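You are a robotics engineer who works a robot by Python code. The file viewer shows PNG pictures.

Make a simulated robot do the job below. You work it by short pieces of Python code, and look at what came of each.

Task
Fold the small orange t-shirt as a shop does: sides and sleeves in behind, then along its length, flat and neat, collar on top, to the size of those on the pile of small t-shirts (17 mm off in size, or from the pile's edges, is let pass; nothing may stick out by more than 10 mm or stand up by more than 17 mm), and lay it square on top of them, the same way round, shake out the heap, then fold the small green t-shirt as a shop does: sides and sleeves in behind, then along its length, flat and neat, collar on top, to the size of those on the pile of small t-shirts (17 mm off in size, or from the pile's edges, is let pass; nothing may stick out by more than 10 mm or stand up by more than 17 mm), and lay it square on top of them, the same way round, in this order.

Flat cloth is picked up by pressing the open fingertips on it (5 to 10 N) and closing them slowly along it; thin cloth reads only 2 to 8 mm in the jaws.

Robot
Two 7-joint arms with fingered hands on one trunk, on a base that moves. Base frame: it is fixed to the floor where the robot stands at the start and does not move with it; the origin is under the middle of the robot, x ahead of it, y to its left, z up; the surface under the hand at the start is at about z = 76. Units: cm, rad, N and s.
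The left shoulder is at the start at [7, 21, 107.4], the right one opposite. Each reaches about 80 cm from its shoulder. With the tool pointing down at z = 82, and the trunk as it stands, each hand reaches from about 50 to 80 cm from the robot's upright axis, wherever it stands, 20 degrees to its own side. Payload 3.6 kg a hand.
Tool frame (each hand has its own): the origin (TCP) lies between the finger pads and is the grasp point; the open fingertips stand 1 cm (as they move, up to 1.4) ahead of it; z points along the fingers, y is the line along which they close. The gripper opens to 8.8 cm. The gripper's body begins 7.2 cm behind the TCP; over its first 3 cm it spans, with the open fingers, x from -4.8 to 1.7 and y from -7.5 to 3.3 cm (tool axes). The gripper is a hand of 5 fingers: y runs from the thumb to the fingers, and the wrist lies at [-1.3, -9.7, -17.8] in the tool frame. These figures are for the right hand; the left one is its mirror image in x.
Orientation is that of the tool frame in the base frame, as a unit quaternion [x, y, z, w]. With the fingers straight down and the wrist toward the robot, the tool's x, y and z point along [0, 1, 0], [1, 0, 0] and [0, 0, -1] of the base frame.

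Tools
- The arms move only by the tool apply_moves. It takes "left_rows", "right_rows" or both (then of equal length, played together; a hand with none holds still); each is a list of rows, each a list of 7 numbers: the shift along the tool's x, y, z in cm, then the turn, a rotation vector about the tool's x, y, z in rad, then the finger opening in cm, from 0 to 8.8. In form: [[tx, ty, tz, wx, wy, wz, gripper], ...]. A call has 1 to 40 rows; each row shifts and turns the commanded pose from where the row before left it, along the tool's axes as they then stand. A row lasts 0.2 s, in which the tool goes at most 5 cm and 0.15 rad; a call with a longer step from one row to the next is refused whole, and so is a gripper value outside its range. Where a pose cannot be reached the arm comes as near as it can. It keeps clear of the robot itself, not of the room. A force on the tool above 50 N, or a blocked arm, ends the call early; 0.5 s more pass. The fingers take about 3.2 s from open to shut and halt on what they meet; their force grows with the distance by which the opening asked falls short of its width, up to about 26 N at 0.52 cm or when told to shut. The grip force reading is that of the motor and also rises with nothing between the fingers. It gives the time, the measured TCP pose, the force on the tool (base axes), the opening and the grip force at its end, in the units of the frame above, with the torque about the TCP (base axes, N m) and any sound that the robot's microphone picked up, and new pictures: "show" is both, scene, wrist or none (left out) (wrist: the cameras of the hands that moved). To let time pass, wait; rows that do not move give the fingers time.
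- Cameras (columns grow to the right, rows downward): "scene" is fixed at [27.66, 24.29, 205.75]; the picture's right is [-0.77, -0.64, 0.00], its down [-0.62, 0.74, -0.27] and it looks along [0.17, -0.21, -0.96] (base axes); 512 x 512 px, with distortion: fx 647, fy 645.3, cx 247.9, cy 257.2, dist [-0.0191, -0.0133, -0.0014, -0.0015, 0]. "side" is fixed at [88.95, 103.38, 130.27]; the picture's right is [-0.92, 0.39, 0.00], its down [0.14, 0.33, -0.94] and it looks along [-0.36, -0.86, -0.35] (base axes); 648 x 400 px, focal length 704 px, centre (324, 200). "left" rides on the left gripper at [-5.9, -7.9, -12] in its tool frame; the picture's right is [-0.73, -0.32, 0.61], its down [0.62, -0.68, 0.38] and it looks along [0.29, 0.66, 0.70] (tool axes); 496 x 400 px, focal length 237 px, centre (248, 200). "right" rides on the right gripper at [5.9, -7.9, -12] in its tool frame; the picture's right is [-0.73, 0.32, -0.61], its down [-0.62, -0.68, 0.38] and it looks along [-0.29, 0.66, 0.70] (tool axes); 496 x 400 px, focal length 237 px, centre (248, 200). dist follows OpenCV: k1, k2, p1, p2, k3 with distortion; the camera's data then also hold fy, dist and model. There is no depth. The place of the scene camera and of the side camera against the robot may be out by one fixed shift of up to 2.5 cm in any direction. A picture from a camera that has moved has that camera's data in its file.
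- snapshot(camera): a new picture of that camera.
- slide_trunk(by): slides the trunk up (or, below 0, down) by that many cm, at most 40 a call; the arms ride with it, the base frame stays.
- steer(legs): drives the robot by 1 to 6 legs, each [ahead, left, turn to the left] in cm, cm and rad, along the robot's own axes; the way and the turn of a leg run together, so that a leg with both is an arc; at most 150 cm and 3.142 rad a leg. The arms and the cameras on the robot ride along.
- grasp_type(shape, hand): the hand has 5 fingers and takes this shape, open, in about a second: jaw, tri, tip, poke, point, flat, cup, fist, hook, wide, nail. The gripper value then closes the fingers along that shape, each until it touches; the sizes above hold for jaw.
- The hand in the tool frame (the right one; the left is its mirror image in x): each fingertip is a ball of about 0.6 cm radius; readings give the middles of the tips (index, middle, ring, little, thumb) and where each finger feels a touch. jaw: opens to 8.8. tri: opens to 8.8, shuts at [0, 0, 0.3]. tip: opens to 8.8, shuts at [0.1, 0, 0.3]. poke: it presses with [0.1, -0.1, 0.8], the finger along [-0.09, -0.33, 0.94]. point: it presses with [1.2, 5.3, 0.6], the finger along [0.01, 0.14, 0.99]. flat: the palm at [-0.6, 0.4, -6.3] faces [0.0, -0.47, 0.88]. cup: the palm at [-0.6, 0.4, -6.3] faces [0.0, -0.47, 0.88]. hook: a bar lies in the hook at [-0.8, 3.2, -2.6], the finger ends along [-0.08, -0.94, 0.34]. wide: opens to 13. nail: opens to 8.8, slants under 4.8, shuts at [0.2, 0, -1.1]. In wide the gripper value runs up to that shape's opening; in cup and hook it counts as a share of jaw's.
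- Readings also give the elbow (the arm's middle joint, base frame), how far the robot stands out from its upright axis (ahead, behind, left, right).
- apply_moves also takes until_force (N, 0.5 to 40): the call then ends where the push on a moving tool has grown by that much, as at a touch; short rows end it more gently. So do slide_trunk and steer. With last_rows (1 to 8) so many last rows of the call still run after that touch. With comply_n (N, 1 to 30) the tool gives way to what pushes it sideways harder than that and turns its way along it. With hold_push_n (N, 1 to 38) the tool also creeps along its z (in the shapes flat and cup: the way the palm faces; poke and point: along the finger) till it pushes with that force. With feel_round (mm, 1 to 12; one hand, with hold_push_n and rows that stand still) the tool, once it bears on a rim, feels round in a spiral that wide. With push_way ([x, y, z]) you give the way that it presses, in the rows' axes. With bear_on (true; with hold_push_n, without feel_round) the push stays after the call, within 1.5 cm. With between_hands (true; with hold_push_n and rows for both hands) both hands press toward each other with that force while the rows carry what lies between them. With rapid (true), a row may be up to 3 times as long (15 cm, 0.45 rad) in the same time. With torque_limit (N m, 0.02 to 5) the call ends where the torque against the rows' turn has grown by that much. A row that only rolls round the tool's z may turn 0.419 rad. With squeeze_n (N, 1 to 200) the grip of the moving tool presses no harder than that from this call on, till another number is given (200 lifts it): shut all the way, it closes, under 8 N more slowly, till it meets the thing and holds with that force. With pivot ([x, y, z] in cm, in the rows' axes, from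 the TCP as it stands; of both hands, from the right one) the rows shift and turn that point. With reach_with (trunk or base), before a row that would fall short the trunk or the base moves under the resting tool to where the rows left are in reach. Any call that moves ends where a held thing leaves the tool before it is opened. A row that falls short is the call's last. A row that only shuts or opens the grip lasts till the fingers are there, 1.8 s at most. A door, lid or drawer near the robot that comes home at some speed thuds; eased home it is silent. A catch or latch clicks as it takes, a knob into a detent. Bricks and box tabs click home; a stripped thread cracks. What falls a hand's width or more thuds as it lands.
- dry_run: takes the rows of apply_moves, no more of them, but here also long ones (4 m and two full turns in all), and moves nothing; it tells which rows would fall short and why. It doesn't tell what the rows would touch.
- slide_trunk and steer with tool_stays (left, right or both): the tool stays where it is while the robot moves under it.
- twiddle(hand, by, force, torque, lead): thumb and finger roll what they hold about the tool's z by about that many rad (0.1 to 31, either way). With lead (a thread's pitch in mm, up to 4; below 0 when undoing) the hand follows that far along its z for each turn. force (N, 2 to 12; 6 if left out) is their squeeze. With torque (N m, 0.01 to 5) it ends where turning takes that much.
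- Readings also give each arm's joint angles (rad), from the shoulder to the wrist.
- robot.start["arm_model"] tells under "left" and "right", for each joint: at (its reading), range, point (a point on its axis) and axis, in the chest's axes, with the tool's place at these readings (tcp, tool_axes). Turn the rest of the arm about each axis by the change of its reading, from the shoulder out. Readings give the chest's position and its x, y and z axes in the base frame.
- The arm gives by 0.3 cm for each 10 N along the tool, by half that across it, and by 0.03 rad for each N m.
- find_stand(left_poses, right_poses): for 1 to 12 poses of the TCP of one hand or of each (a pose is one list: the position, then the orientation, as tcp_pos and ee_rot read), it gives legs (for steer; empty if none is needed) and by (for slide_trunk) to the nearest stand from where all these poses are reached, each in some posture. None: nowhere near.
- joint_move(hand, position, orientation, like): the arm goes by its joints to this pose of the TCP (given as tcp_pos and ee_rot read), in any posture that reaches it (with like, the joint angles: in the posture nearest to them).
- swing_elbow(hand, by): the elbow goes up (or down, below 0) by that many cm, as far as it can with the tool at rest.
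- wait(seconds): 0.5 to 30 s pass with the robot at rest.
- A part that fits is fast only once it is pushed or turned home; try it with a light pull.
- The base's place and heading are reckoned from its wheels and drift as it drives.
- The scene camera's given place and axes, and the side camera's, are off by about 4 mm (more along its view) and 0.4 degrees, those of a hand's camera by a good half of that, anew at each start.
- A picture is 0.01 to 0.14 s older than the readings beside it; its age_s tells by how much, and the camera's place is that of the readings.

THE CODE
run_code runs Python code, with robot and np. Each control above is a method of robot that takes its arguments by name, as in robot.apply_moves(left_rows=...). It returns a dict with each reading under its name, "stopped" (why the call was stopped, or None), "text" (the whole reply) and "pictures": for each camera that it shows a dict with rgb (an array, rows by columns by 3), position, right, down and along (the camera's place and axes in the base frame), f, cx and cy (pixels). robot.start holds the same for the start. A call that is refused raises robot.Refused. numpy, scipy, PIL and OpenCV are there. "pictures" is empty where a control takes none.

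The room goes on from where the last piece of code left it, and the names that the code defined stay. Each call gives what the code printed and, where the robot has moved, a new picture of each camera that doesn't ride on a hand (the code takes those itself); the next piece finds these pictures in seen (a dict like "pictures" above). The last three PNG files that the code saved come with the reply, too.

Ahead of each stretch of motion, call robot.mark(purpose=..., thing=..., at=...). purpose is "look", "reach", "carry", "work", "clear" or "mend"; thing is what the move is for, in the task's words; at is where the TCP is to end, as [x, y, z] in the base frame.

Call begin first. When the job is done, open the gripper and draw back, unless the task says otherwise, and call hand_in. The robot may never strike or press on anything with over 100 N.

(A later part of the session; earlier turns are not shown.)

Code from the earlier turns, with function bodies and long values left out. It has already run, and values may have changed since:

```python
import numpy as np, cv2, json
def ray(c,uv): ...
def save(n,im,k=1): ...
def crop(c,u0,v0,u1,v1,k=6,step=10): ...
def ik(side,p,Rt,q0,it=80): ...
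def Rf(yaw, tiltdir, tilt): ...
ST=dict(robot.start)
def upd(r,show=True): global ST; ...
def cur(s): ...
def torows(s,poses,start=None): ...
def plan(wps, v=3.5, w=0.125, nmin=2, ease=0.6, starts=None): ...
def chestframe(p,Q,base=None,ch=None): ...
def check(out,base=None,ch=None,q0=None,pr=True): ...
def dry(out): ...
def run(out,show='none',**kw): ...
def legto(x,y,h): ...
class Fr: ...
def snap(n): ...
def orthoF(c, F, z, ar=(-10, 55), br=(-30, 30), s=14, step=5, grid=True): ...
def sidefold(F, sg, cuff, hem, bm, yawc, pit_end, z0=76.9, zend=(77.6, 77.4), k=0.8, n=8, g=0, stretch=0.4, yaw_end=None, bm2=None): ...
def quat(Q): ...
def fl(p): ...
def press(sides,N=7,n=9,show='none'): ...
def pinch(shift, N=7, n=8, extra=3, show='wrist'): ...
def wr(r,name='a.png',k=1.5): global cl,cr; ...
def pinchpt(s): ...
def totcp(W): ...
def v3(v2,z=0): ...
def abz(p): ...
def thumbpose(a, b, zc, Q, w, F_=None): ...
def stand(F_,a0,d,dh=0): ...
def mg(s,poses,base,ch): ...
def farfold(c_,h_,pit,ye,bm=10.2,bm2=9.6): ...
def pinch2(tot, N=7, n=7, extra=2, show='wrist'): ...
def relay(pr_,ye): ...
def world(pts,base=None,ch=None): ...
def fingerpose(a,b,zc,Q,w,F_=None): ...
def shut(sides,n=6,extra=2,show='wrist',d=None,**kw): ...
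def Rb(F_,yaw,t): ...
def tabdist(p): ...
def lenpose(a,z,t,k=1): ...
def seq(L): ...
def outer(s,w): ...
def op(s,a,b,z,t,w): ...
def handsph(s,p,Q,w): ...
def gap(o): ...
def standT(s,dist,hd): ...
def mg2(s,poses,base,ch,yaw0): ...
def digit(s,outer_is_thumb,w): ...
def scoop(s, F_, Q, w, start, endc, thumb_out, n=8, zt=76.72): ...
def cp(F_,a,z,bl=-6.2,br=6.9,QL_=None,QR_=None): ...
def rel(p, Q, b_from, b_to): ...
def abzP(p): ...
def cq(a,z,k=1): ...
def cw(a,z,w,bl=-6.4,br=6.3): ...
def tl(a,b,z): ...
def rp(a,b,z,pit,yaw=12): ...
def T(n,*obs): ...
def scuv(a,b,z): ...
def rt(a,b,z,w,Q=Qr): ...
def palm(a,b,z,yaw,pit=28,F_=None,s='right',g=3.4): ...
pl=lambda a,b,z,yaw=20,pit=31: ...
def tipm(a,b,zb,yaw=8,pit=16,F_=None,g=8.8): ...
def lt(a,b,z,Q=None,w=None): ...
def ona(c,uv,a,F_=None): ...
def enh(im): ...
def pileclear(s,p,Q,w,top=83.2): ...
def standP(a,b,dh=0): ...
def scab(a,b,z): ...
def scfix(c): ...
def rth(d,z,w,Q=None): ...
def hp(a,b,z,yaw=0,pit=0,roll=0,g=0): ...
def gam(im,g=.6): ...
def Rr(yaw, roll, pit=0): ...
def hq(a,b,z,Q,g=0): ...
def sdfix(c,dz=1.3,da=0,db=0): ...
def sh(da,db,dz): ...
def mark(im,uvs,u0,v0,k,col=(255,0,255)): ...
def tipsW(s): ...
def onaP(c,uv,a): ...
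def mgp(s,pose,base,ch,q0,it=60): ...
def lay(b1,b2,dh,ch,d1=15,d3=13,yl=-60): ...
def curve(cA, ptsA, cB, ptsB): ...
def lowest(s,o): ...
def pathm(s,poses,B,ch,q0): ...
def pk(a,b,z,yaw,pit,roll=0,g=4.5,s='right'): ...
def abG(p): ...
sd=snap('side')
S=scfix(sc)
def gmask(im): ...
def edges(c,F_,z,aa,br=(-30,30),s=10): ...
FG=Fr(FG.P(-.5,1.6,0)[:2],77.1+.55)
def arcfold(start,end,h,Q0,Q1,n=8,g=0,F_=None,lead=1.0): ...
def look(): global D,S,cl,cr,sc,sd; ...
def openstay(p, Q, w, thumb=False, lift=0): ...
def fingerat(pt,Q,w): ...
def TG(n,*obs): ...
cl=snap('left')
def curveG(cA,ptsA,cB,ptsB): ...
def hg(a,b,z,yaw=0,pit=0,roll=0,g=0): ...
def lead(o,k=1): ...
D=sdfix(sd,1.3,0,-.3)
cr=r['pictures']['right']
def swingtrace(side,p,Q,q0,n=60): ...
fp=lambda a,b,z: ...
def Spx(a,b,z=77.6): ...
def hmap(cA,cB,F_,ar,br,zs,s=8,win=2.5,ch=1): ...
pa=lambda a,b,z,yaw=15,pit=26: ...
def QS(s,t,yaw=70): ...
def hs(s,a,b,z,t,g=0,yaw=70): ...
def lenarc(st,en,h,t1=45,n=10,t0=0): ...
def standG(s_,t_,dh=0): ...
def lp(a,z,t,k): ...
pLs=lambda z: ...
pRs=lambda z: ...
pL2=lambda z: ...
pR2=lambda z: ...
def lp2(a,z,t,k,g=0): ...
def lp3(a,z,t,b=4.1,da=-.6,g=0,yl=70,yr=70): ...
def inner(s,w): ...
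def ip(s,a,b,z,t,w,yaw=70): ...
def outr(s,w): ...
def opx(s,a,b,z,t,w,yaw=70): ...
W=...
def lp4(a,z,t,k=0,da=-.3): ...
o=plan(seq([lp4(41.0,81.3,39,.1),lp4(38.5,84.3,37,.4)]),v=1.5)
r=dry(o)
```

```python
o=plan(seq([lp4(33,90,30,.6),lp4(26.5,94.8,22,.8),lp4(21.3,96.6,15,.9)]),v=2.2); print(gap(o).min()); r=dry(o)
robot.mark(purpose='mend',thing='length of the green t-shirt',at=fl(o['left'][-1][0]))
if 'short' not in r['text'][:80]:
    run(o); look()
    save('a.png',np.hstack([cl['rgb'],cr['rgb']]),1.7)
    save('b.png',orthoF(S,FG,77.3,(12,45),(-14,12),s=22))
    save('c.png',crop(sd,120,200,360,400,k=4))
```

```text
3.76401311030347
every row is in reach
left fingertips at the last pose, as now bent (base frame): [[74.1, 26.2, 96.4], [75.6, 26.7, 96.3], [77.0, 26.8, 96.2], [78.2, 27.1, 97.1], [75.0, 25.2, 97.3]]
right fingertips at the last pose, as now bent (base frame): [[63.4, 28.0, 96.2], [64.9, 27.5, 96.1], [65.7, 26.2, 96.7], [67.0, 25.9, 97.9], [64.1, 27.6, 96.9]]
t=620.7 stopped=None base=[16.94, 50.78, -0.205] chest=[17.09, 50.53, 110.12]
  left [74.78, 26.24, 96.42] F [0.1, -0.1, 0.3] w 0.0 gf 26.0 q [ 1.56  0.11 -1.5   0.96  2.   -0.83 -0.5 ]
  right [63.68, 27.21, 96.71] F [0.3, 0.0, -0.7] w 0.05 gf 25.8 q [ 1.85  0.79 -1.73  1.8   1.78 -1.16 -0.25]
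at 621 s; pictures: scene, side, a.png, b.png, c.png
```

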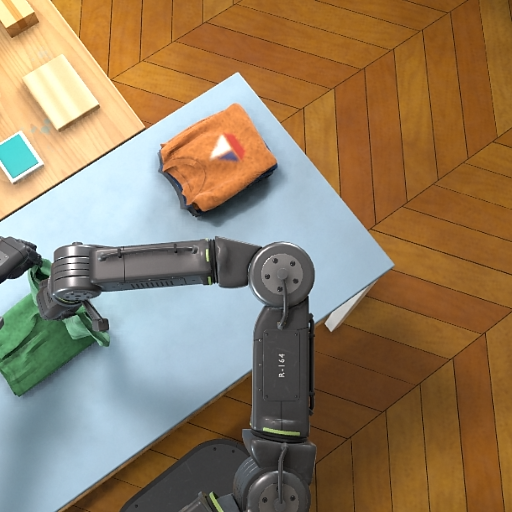

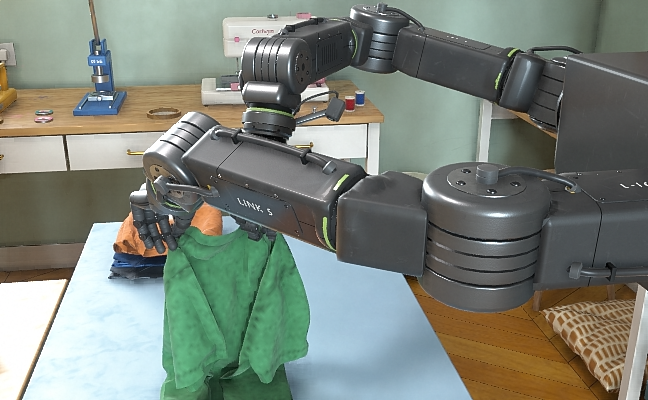

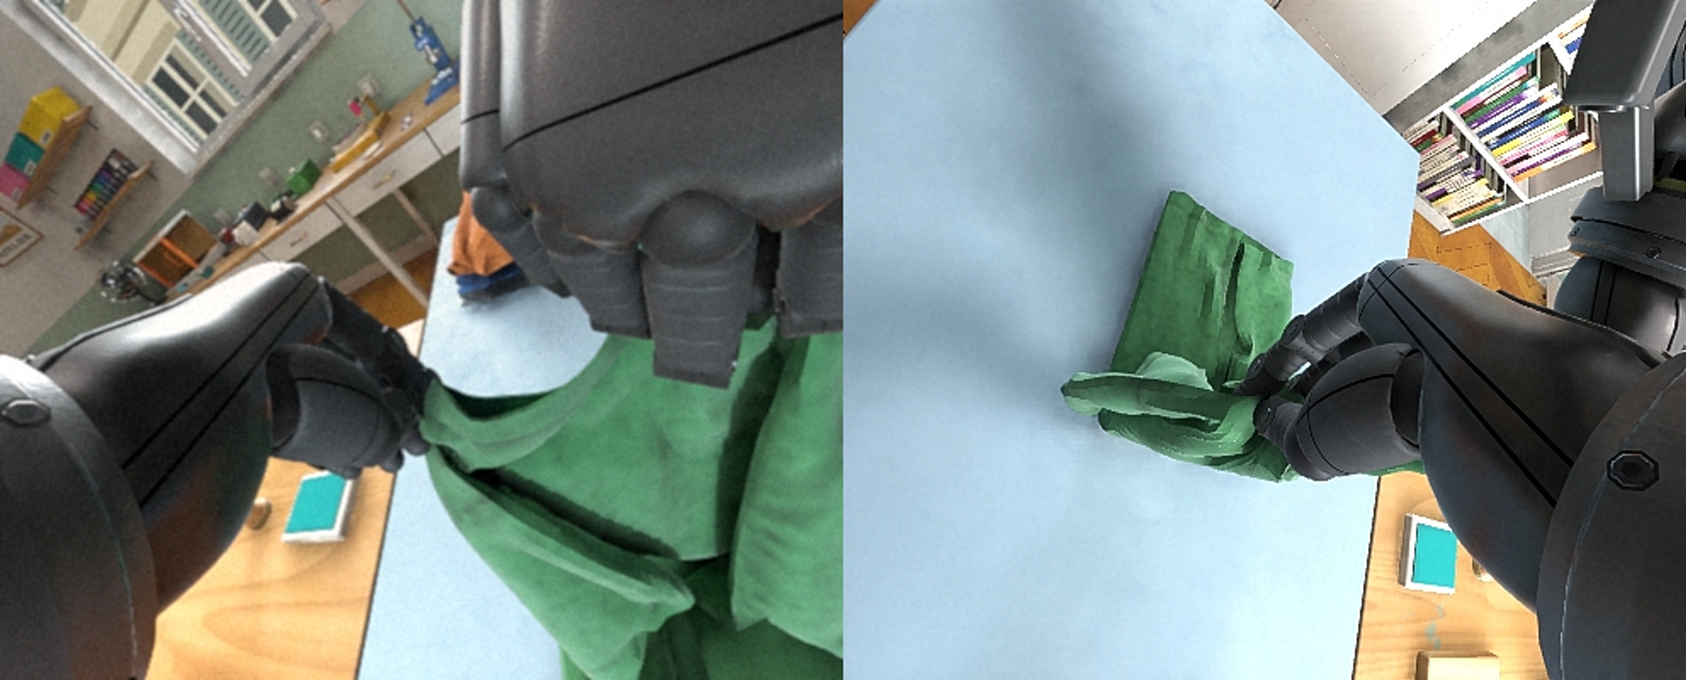

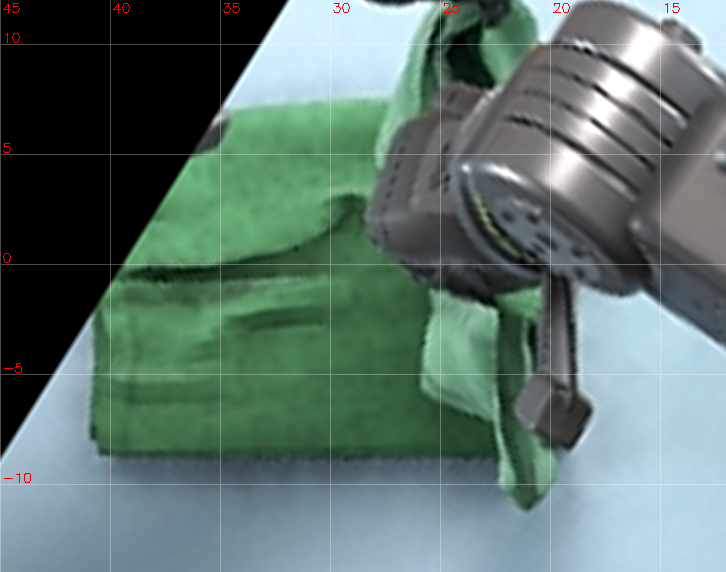

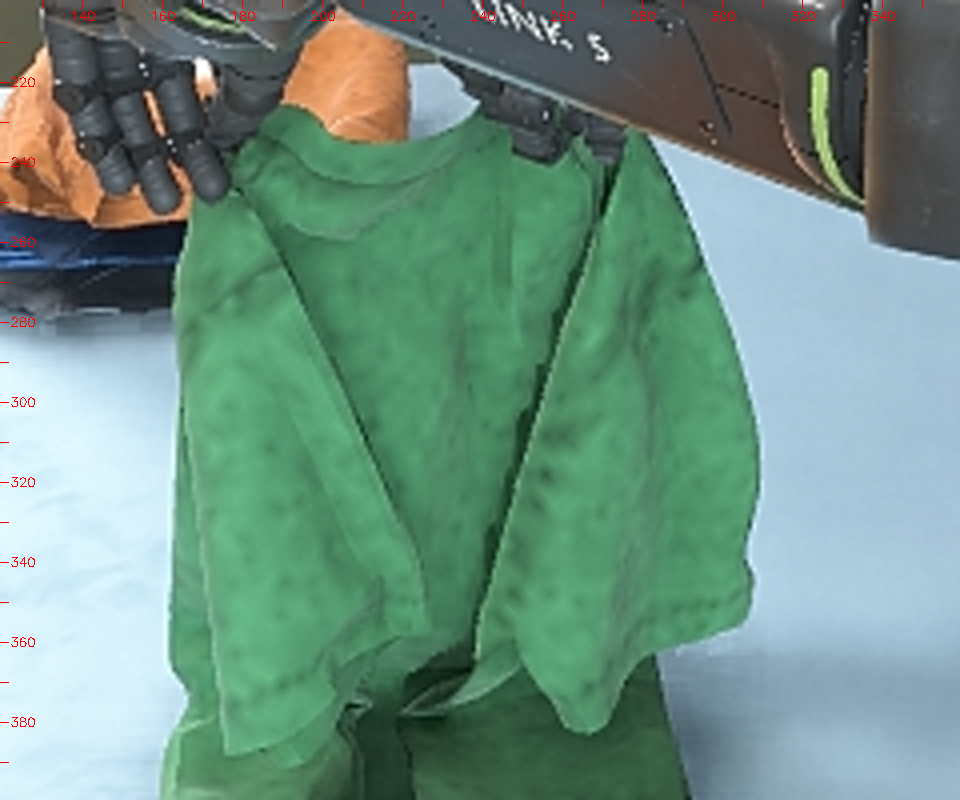

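```python
def onsG(c,uv,s_):
    o_,d_=ray(c,uv); a0=abG(o_); a1=abG(o_+d_); return a0+(a1-a0)*(s_-a0[0])/(a1[0]-a0[0])
for uv in [(309,320),(305,352),(265,382),(238,372),(225,355),(175,387),(163,330)]: print(uv,onsG(D,uv,23).round(1))
robot.mark(purpose='mend',thing='sleeves of the green t-shirt',at=fl(cur('left')[0]))
x,y,h=ST['robot x, y, heading']; d=FG.P(-20.3,0,0)-FG.P(0,0,0)
upd(robot.steer(legs=[legto(x+d[0],y+d[1],h)],tool_stays='both'))
print(abG(np.r_[ST['robot x, y, heading'][:2],0]),abG(pinchpt('left')),abG(pinchpt('right')))
o=plan(seq([lp4(15.5,92.5,8,.7,0),lp4(9.5,86.7,0,.3,.2),lp4(4.5,81.3,-8,0,.4),lp4(1.0,78.2,-12,-.2,.5)]),v=2.0); print(gap(o).min(),min(pileclear('right',*x) for x in o['right']),min(pileclear('left',*x) for x in o['left'])); r=dry(o)
```

```text
(309, 320) [ 23.  -11.3  85.7]
(305, 352) [ 23.  -10.7  81. ]
(265, 382) [23.  -5.5 77.1]
(238, 372) [23.  -2.1 79.1]
(225, 355) [23.  -0.5 81.8]
(175, 387) [23.   5.9 77.9]
(163, 330) [23.   6.8 86.2]
t=625.5 stopped=None base=[12.24, 30.76, -0.207] chest=[12.73, 30.66, 110.22]
  left [74.72, 26.26, 96.38] F [0.6, -0.6, 0.4] w 0.0 gf 25.7 q [ 1.5   0.6  -1.4   1.22  2.1  -1.   -0.73]
  right [63.65, 27.22, 96.66] F [0.2, 0.3, -0.9] w 0.05 gf 25.6 q [ 1.83  0.21 -1.72  1.49  1.73 -1.1   0.04]
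[ 12.79 -58.01   0.  ] [21.22  4.2  96.52] [20.87 -6.83 96.52]
3.233844447293952 6.979529041821759 6.768258672720863
every row is in reach
left fingertips at the last pose, as now bent (base frame): [[68.8, 6.5, 78.2], [70.2, 7.0, 78.5], [71.6, 7.1, 78.5], [72.8, 6.9, 79.6], [69.6, 5.2, 78.6]]
right fingertips at the last pose, as now bent (base frame): [[58.3, 9.3, 78.0], [59.9, 8.6, 77.7], [60.4, 7.2, 77.8], [61.5, 6.4, 78.8], [58.9, 8.6, 78.4]]
at 626 s; pictures: scene, side
```

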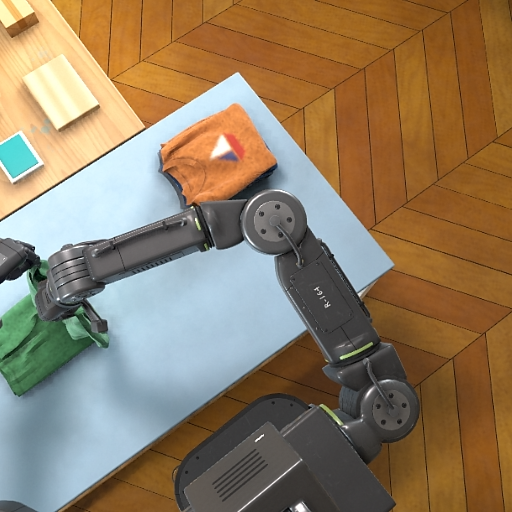

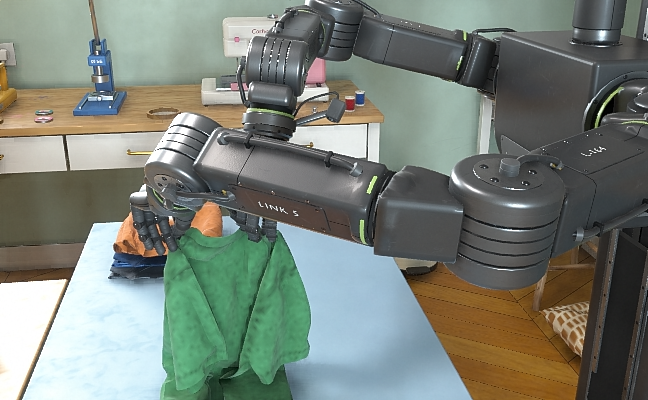

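```python
o=plan(seq([lp4(15,93.2,8,.8,0),lp4(8.7,87.3,0,.8,.2),lp4(3.9,81.8,-8,.8,.4),lp4(1.0,78.0,-14,.8,.5)]),v=2.0); r=dry(o)
robot.mark(purpose='mend',thing='sleeves of the green t-shirt',at=fl(o['left'][-1][0]))
if 'short' not in r['text'][:80]:
    run(o); look()
    save('a.png',np.hstack([cl['rgb'],cr['rgb']]),1.7)
    save('b.png',orthoF(S,FG,77.3,(-5,45),(-16,12),s=22))
    save('c.png',crop(sd,120,240,360,400,k=5))
```

```text
left hand would fall short: row 16 (row 16: the arm is stretched; short by 0.7 cm and 0.017 rad; the last pose is in reach with the trunk moved by -5.0 cm; with reach_with the robot looks for a place from which the rows are in reach)
left fingertips at the last pose, as now bent (base frame): [[69.8, 6.2, 78.0], [71.2, 6.7, 78.4], [72.6, 6.9, 78.4], [73.8, 6.6, 79.4], [70.6, 4.9, 78.4]]
right fingertips at the last pose, as now bent (base frame): [[59.2, 9.1, 77.8], [60.9, 8.4, 77.5], [61.4, 7.0, 77.6], [62.5, 6.2, 78.6], [59.9, 8.3, 78.1]]
at 626 s; pictures: scene, side
```

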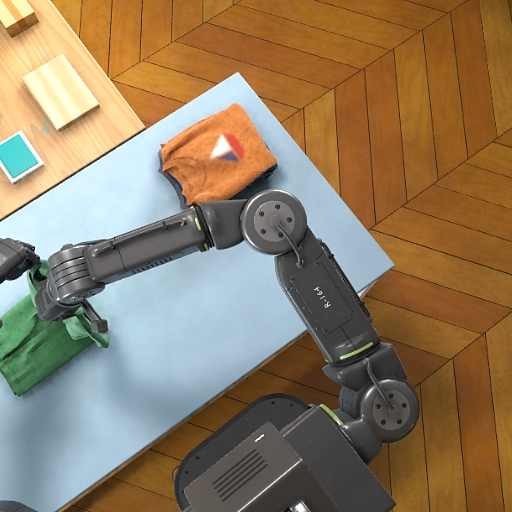

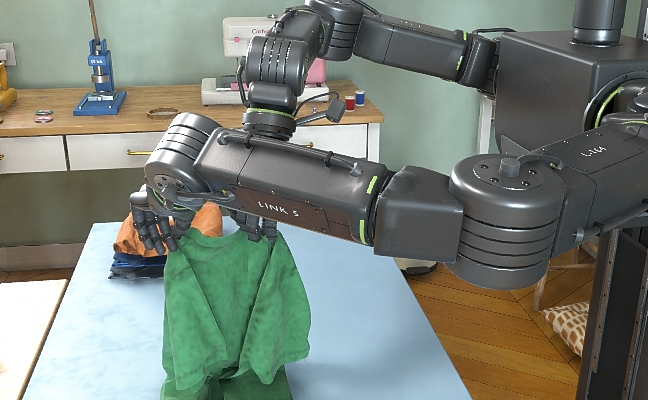

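```python
o=plan(seq([lp4(15,93.2,8,.8,0),lp4(8.7,87.3,2,.7,.2),lp4(3.9,81.8,-4,.6,.4),lp4(1.1,78.1,-8,.5,.5)]),v=2.0); r=dry(o)
robot.mark(purpose='mend',thing='sleeves of the green t-shirt',at=fl(o['left'][-1][0]))
if 'short' not in r['text'][:80]:
    run(o); look()
    save('a.png',np.hstack([cl['rgb'],cr['rgb']]),1.7)
    save('b.png',orthoF(S,FG,77.3,(-5,45),(-16,12),s=22))
    save('c.png',crop(sd,120,240,360,400,k=5))
```

```text
every row is in reach
left fingertips at the last pose, as now bent (base frame): [[69.5, 6.4, 78.0], [70.9, 6.9, 78.4], [72.3, 7.1, 78.3], [73.5, 7.0, 79.4], [70.3, 5.2, 78.6]]
right fingertips at the last pose, as now bent (base frame): [[59.0, 9.2, 77.8], [60.6, 8.5, 77.6], [61.1, 7.2, 77.8], [62.2, 6.4, 78.9], [59.6, 8.5, 78.3]]
t=630.1 stopped=None base=[12.24, 30.77, -0.207] chest=[12.63, 30.45, 110.13]
  left [70.21, 6.54, 78.17] F [-0.3, 0.9, -1.0] w 0.0 gf 26.2 q [ 1.35 -0.21 -1.67  0.5   1.75 -0.89 -0.6 ]
  right [59.12, 8.34, 77.97] F [0.6, 0.6, 0.8] w 0.03 gf 25.8 q [ 1.29  0.89 -1.7   1.7   1.88 -0.59 -0.69]
at 630 s; pictures: scene, side, a.png, b.png, c.png
```

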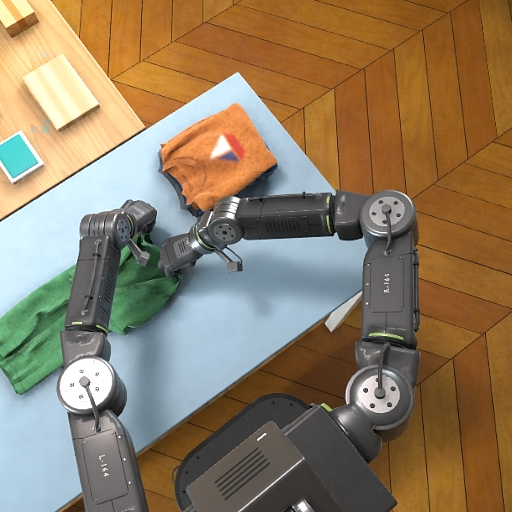

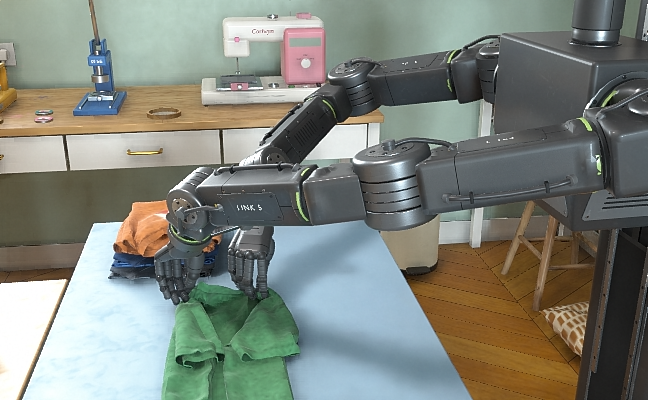

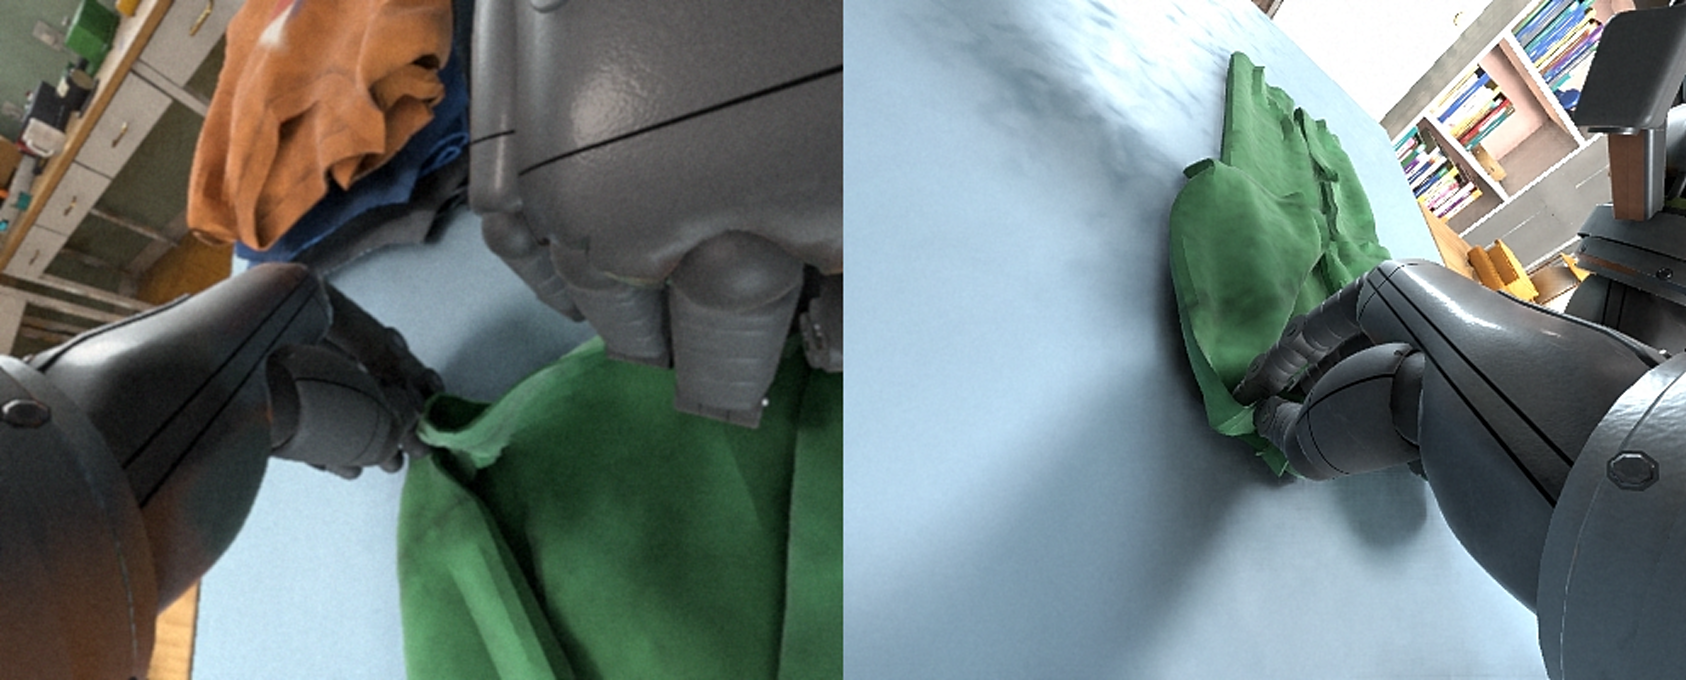

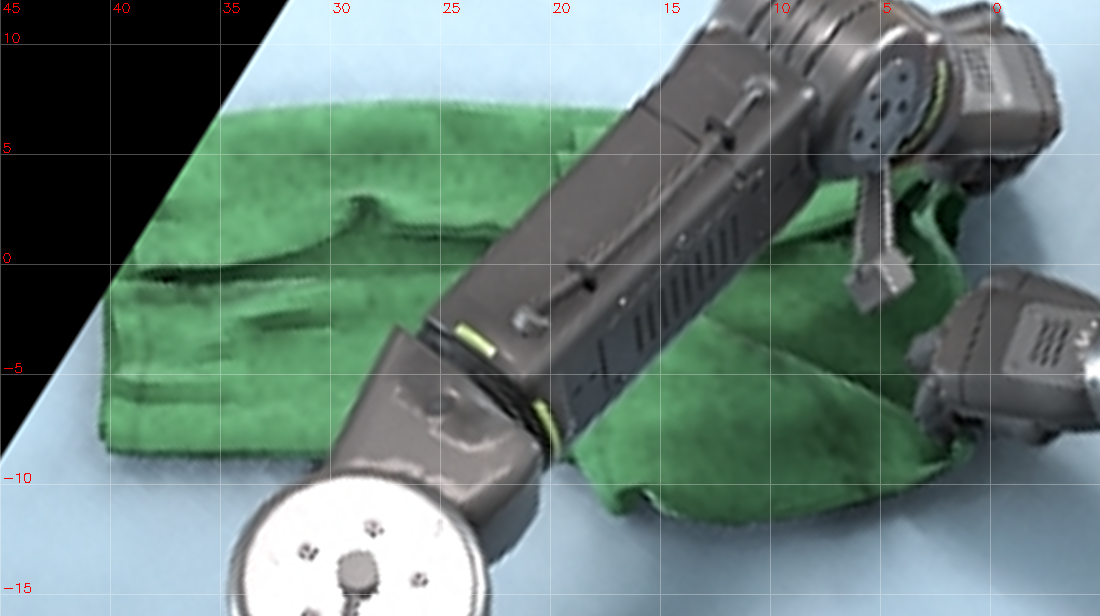

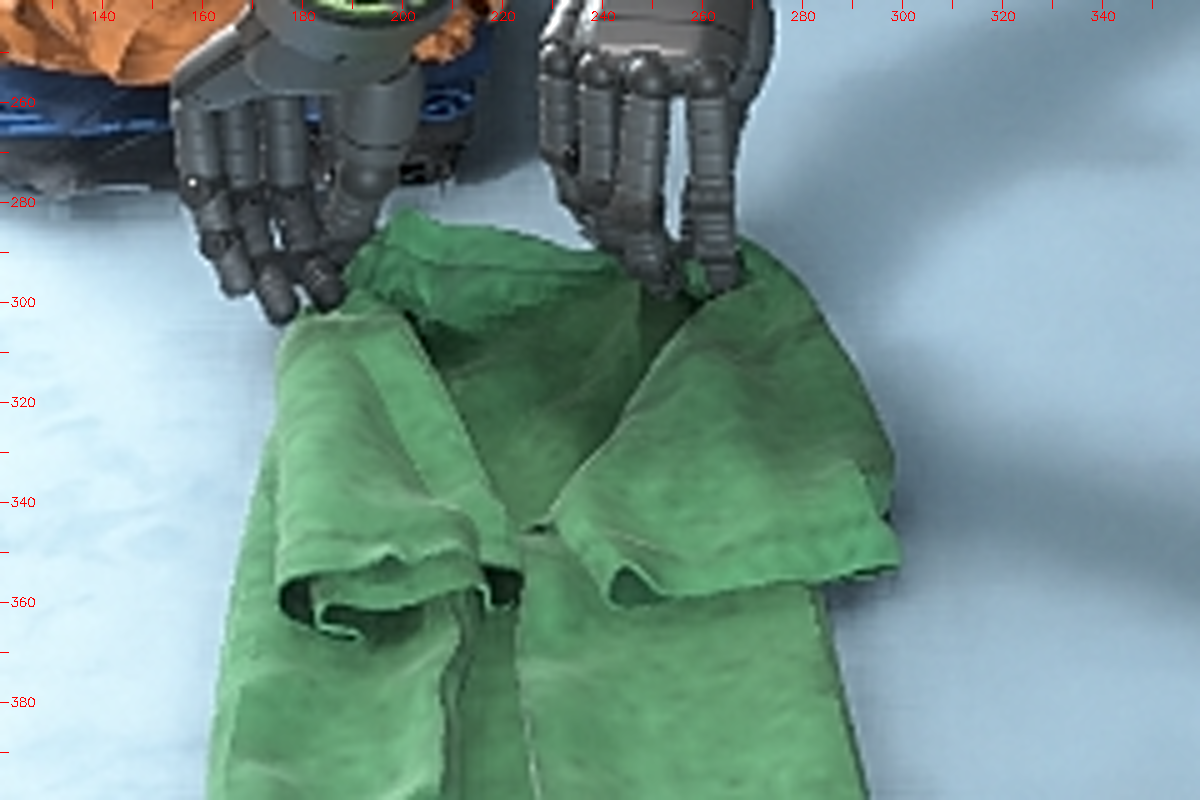

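```python
robot.mark(purpose='clear',thing='shoulders of the green t-shirt',at=fl(FG.P(22,-12,88)))
pl_,Ql_=cur('left'); pr_,Qr_=cur('right'); dS=lambda a,b=0,z=0: FG.P(a,b,z)-FG.P(0,0,0)
o=plan({'left':[(pl_+dS(-.1,0,-.2),Ql_,1.5),(pl_+dS(-.3,0,0),Ql_,3.0)],'right':[(pr_+dS(-.3,0,-.2),Qr_,1.5),(pr_+dS(-.7,0,0),Qr_,3.0)]},v=.5,ease=0)
for s in o: o[s]+=[o[s][-1]]*4
r=dry(o)
if 'short' not in r['text'][:80]:
    run(o); print(ST['left_fingertips']); look()
    save('a.png',np.hstack([cl['rgb'],cr['rgb']]),1.7)
```

```text
every row is in reach
left fingertips at the last pose, as now bent (base frame): [[69.5, 6.1, 78.0], [70.9, 6.7, 78.4], [72.3, 6.8, 78.3], [73.5, 6.7, 79.4], [70.3, 4.8, 78.6]]
right fingertips at the last pose, as now bent (base frame): [[58.8, 8.5, 77.8], [60.4, 7.8, 77.6], [60.9, 6.5, 77.8], [62.1, 5.7, 78.9], [59.5, 7.8, 78.3]]
t=633.1 stopped=None base=[12.24, 30.77, -0.207] chest=[12.63, 30.44, 110.13]
  left [70.02, 6.26, 78.2] F [0.2, 0.7, -1.1] w 2.83 gf 0.1 q [ 1.35 -0.21 -1.67  0.5   1.75 -0.89 -0.59]
  right [58.98, 7.65, 78.02] F [0.2, 0.5, 0.4] w 2.83 gf 0.1 q [ 1.29  0.91 -1.69  1.7   1.89 -0.6  -0.72]
[[-0.49, 2.1, 0.31], [1.02, 2.04, 0.32], [2.3, 2.06, 0.03], [3.6, 2.39, -0.96], [-0.02, -2.07, 0.32]]
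at 633 s; pictures: scene, side, a.png
```

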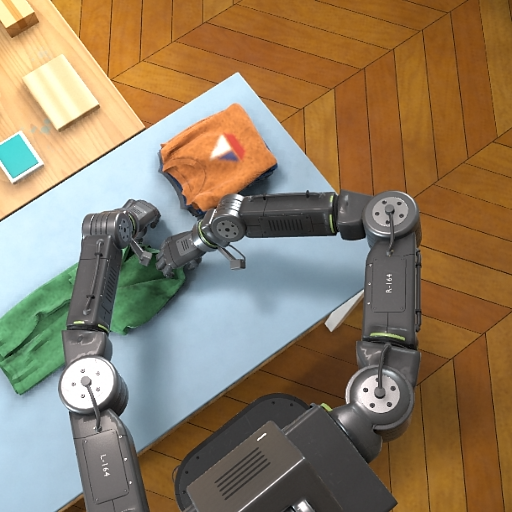

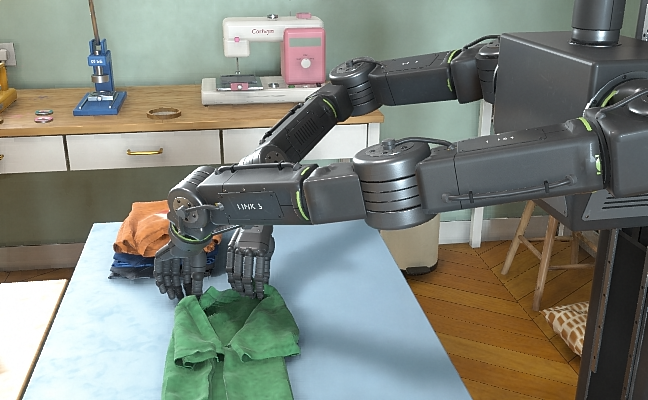

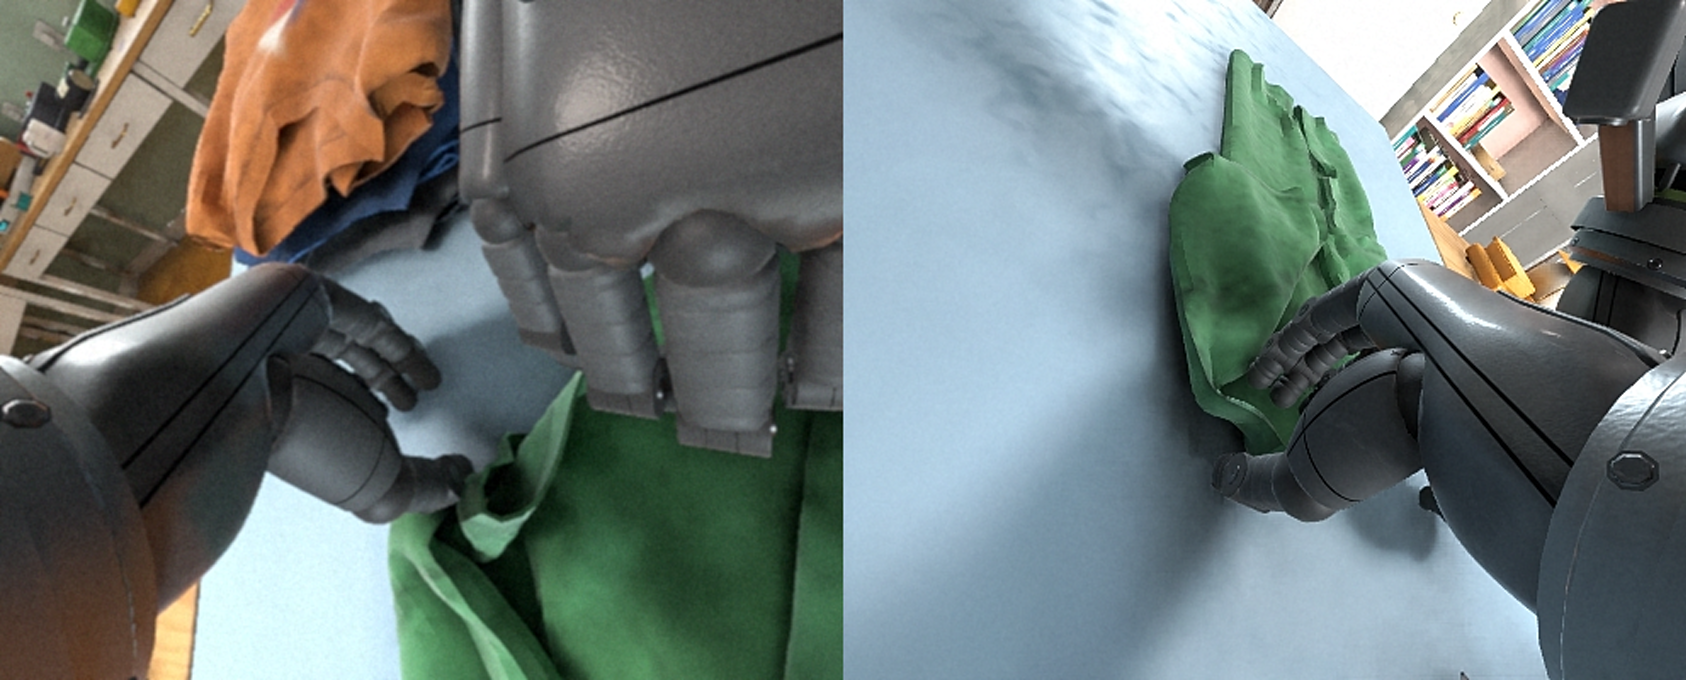

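```python
print([abG(t).round(1) for t in tipsW('right')]);print([abG(t).round(1) for t in tipsW('left')])
pl_,Ql_=cur('left'); pr_,Qr_=cur('right')
Qr2=FG.R(45,0,0)
o=plan({'left':[(pl_+dS(-.2,0,1),Ql_,3),(pl_+dS(0,0,3.2),Ql_,3),ip('left',7.5,1.8,82.5,10,4.5,72)],'right':[(pr_+dS(-2.6,-.3,-.1),Qr_,3.0),(pr_+dS(-3.2,-2,3.5),Qr_,3.0),(FG.P(1,-19,86),Qr2,3.5)]},v=2.0)
print(gap(o).min(),min(pileclear('right',*x) for x in o['right'])); r=dry(o)
if 'short' not in r['text'][:80]:
    run(o); look()
    save('a.png',np.hstack([cl['rgb'],cr['rgb']]),1.7)
    save('b.png',np.vstack([orthoF(c,FG,77.3,(-5,30),(-16,12),s=22) for c in (cl,cr)]))
    save('c.png',crop(sd,140,250,330,400,k=6))
```

```text
[array([ 2.4, -7.1, 78. ]), array([ 2. , -5.8, 77.9]), array([ 1.4, -4.6, 78.2]), array([ 1. , -3.2, 79.1]), array([-1.8, -8.2, 77.4])]
[array([-0.9,  4. , 77.6]), array([-0.2,  5.4, 77.7]), array([ 0.2,  6.6, 78. ]), array([ 0.2,  7.9, 79. ]), array([ 3.2,  2.9, 78.2])]
4.20695815644141 5.395586642371337
every row is in reach
left fingertips at the last pose, as now bent (base frame): [[69.6, 7.8, 83.3], [71.1, 8.1, 83.1], [72.4, 8.2, 83.4], [73.7, 8.3, 84.4], [69.6, 12.0, 82.5]]
right fingertips at the last pose, as now bent (base frame): [[49.3, 12.5, 85.7], [50.1, 11.3, 85.7], [50.8, 10.1, 86.0], [51.7, 9.1, 87.0], [46.0, 9.7, 85.7]]
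t=636.6 stopped=None base=[12.24, 30.77, -0.207] chest=[12.6, 30.48, 110.23]
  left [69.88, 9.99, 83.12] F [-0.1, -0.6, 1.1] w 4.37 gf 0.0 q [ 1.31  0.17 -1.48  0.99  1.84 -0.79 -0.66]
  right [47.8, 10.86, 86.02] F [0.8, 0.3, 0.1] w 3.41 gf 0.1 q [ 1.47  1.1  -1.72  2.44  0.93 -0.93  0.74]
at 637 s; pictures: scene, side, a.png, b.png, c.png
```

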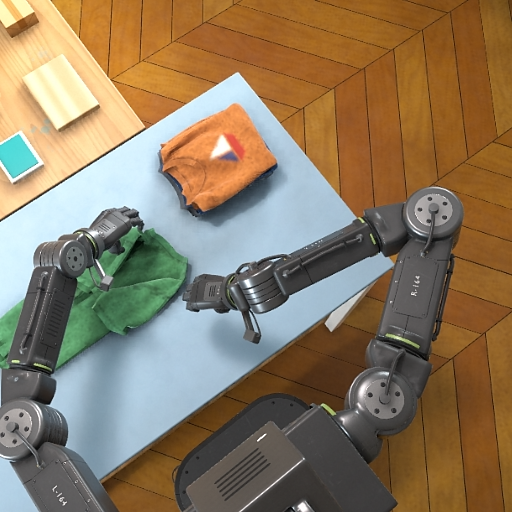

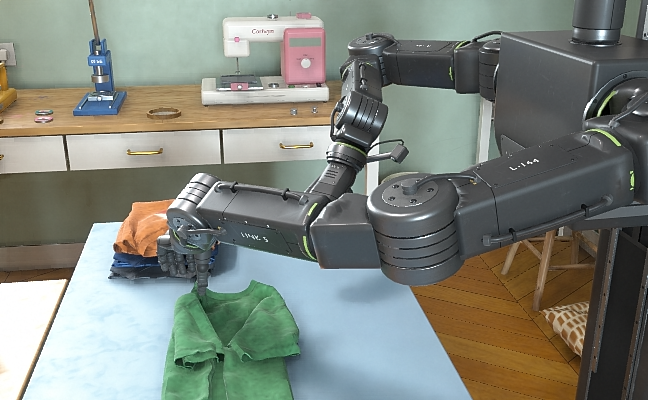

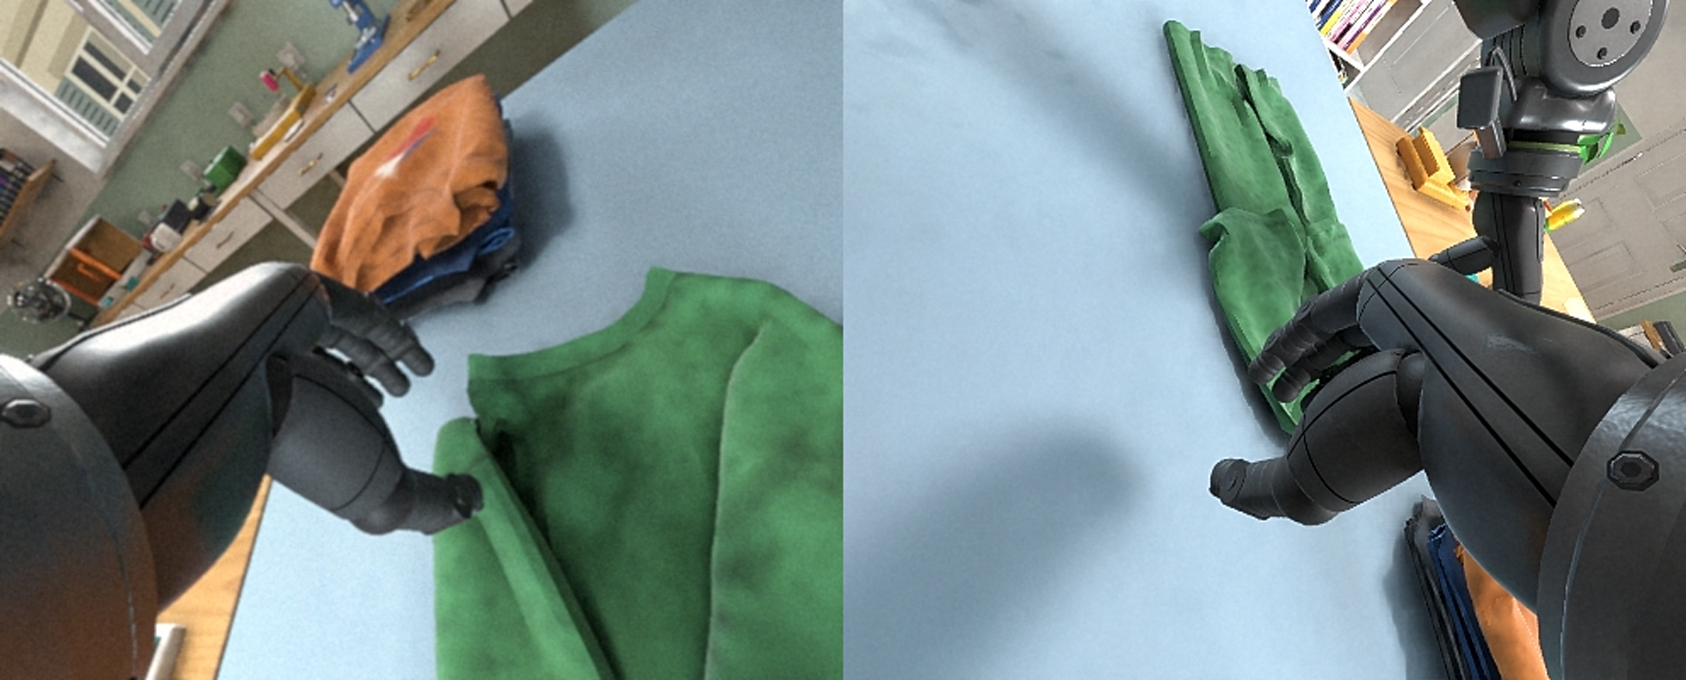

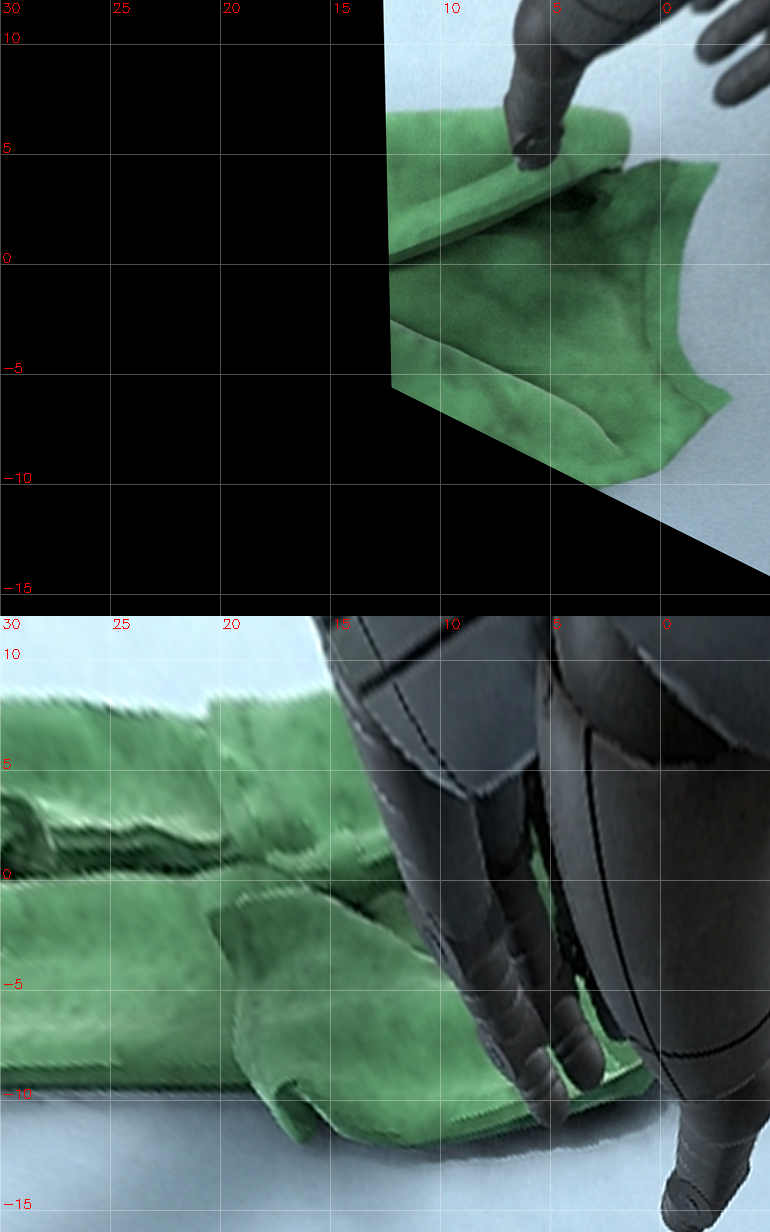

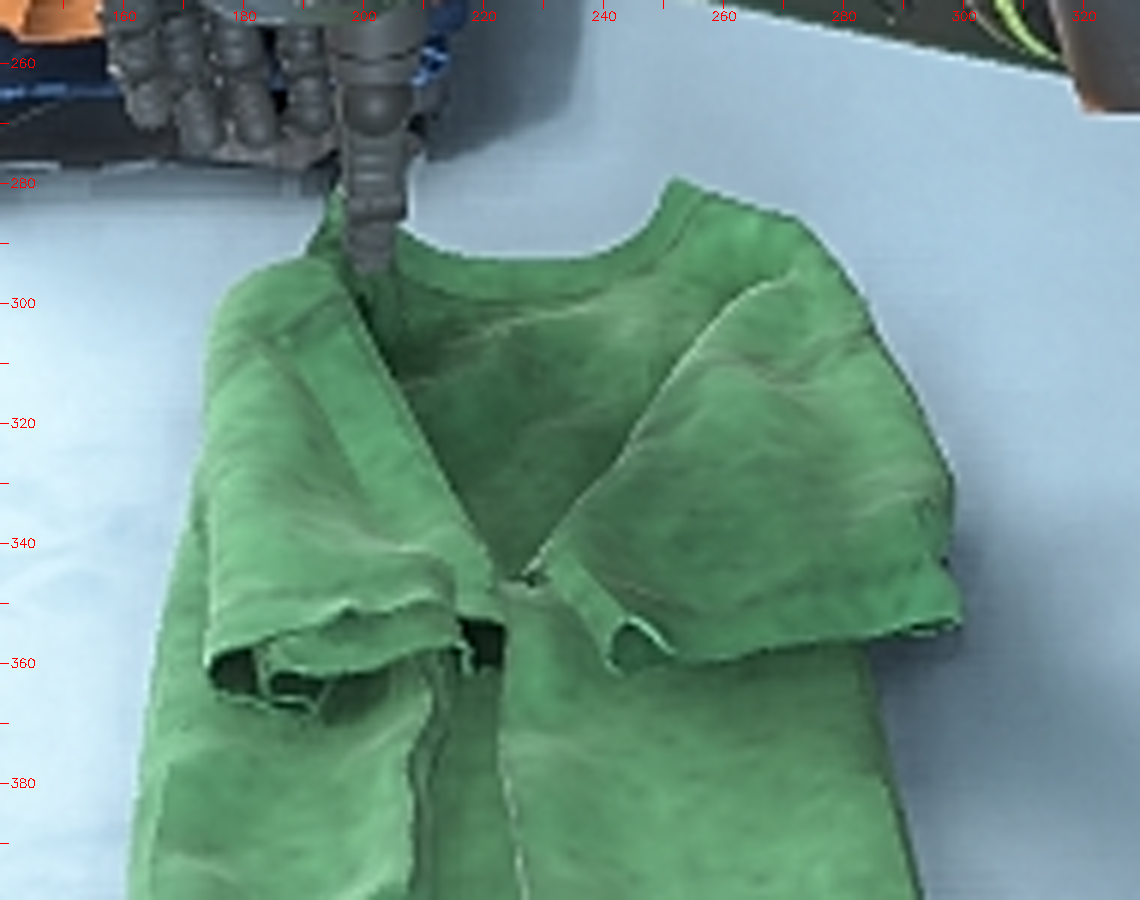

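```python
robot.mark(purpose='reach',thing='sleeves of the green t-shirt',at=fl(FG.P(29,-5,87)))
o=plan({'left':[(FG.P(16,1,87),FG.R(-60,0,0),4),(FG.P(30,-5,87),FG.R(-45,5,0),3.2)]},v=3.2); r=dry(o)
if 'short' not in r['text'][:80]:
    run(o); look()
    save('a.png',cl['rgb'],2.4)
    save('b.png',np.vstack([orthoF(c,FG,78.3,(-5,30),(-14,11),s=26) for c in (S,cl)]))
    save('c.png',crop(sd,150,270,320,390,k=7))
```

```text
every row is in reach
left fingertips at the last pose, as now bent (base frame): [[68.8, 33.6, 86.9], [70.1, 34.4, 86.9], [71.2, 35.1, 87.2], [72.4, 35.7, 88.2], [66.3, 38.7, 86.4]]
t=640.2 stopped=None base=[12.24, 30.77, -0.207] chest=[12.56, 30.61, 110.21]
  left [67.71, 36.25, 86.96] F [0.2, -0.6, -0.3] w 3.28 gf 0.1 q [ 1.49  1.03 -1.67  1.89  1.4  -0.69  0.11]
  right [47.81, 10.96, 86.04] F [0.8, -0.1, -0.1] w 3.41 gf 0.1 q [ 1.47  1.1  -1.72  2.43  0.93 -0.93  0.74]
at 640 s; pictures: scene, side, a.png, b.png, c.png
```

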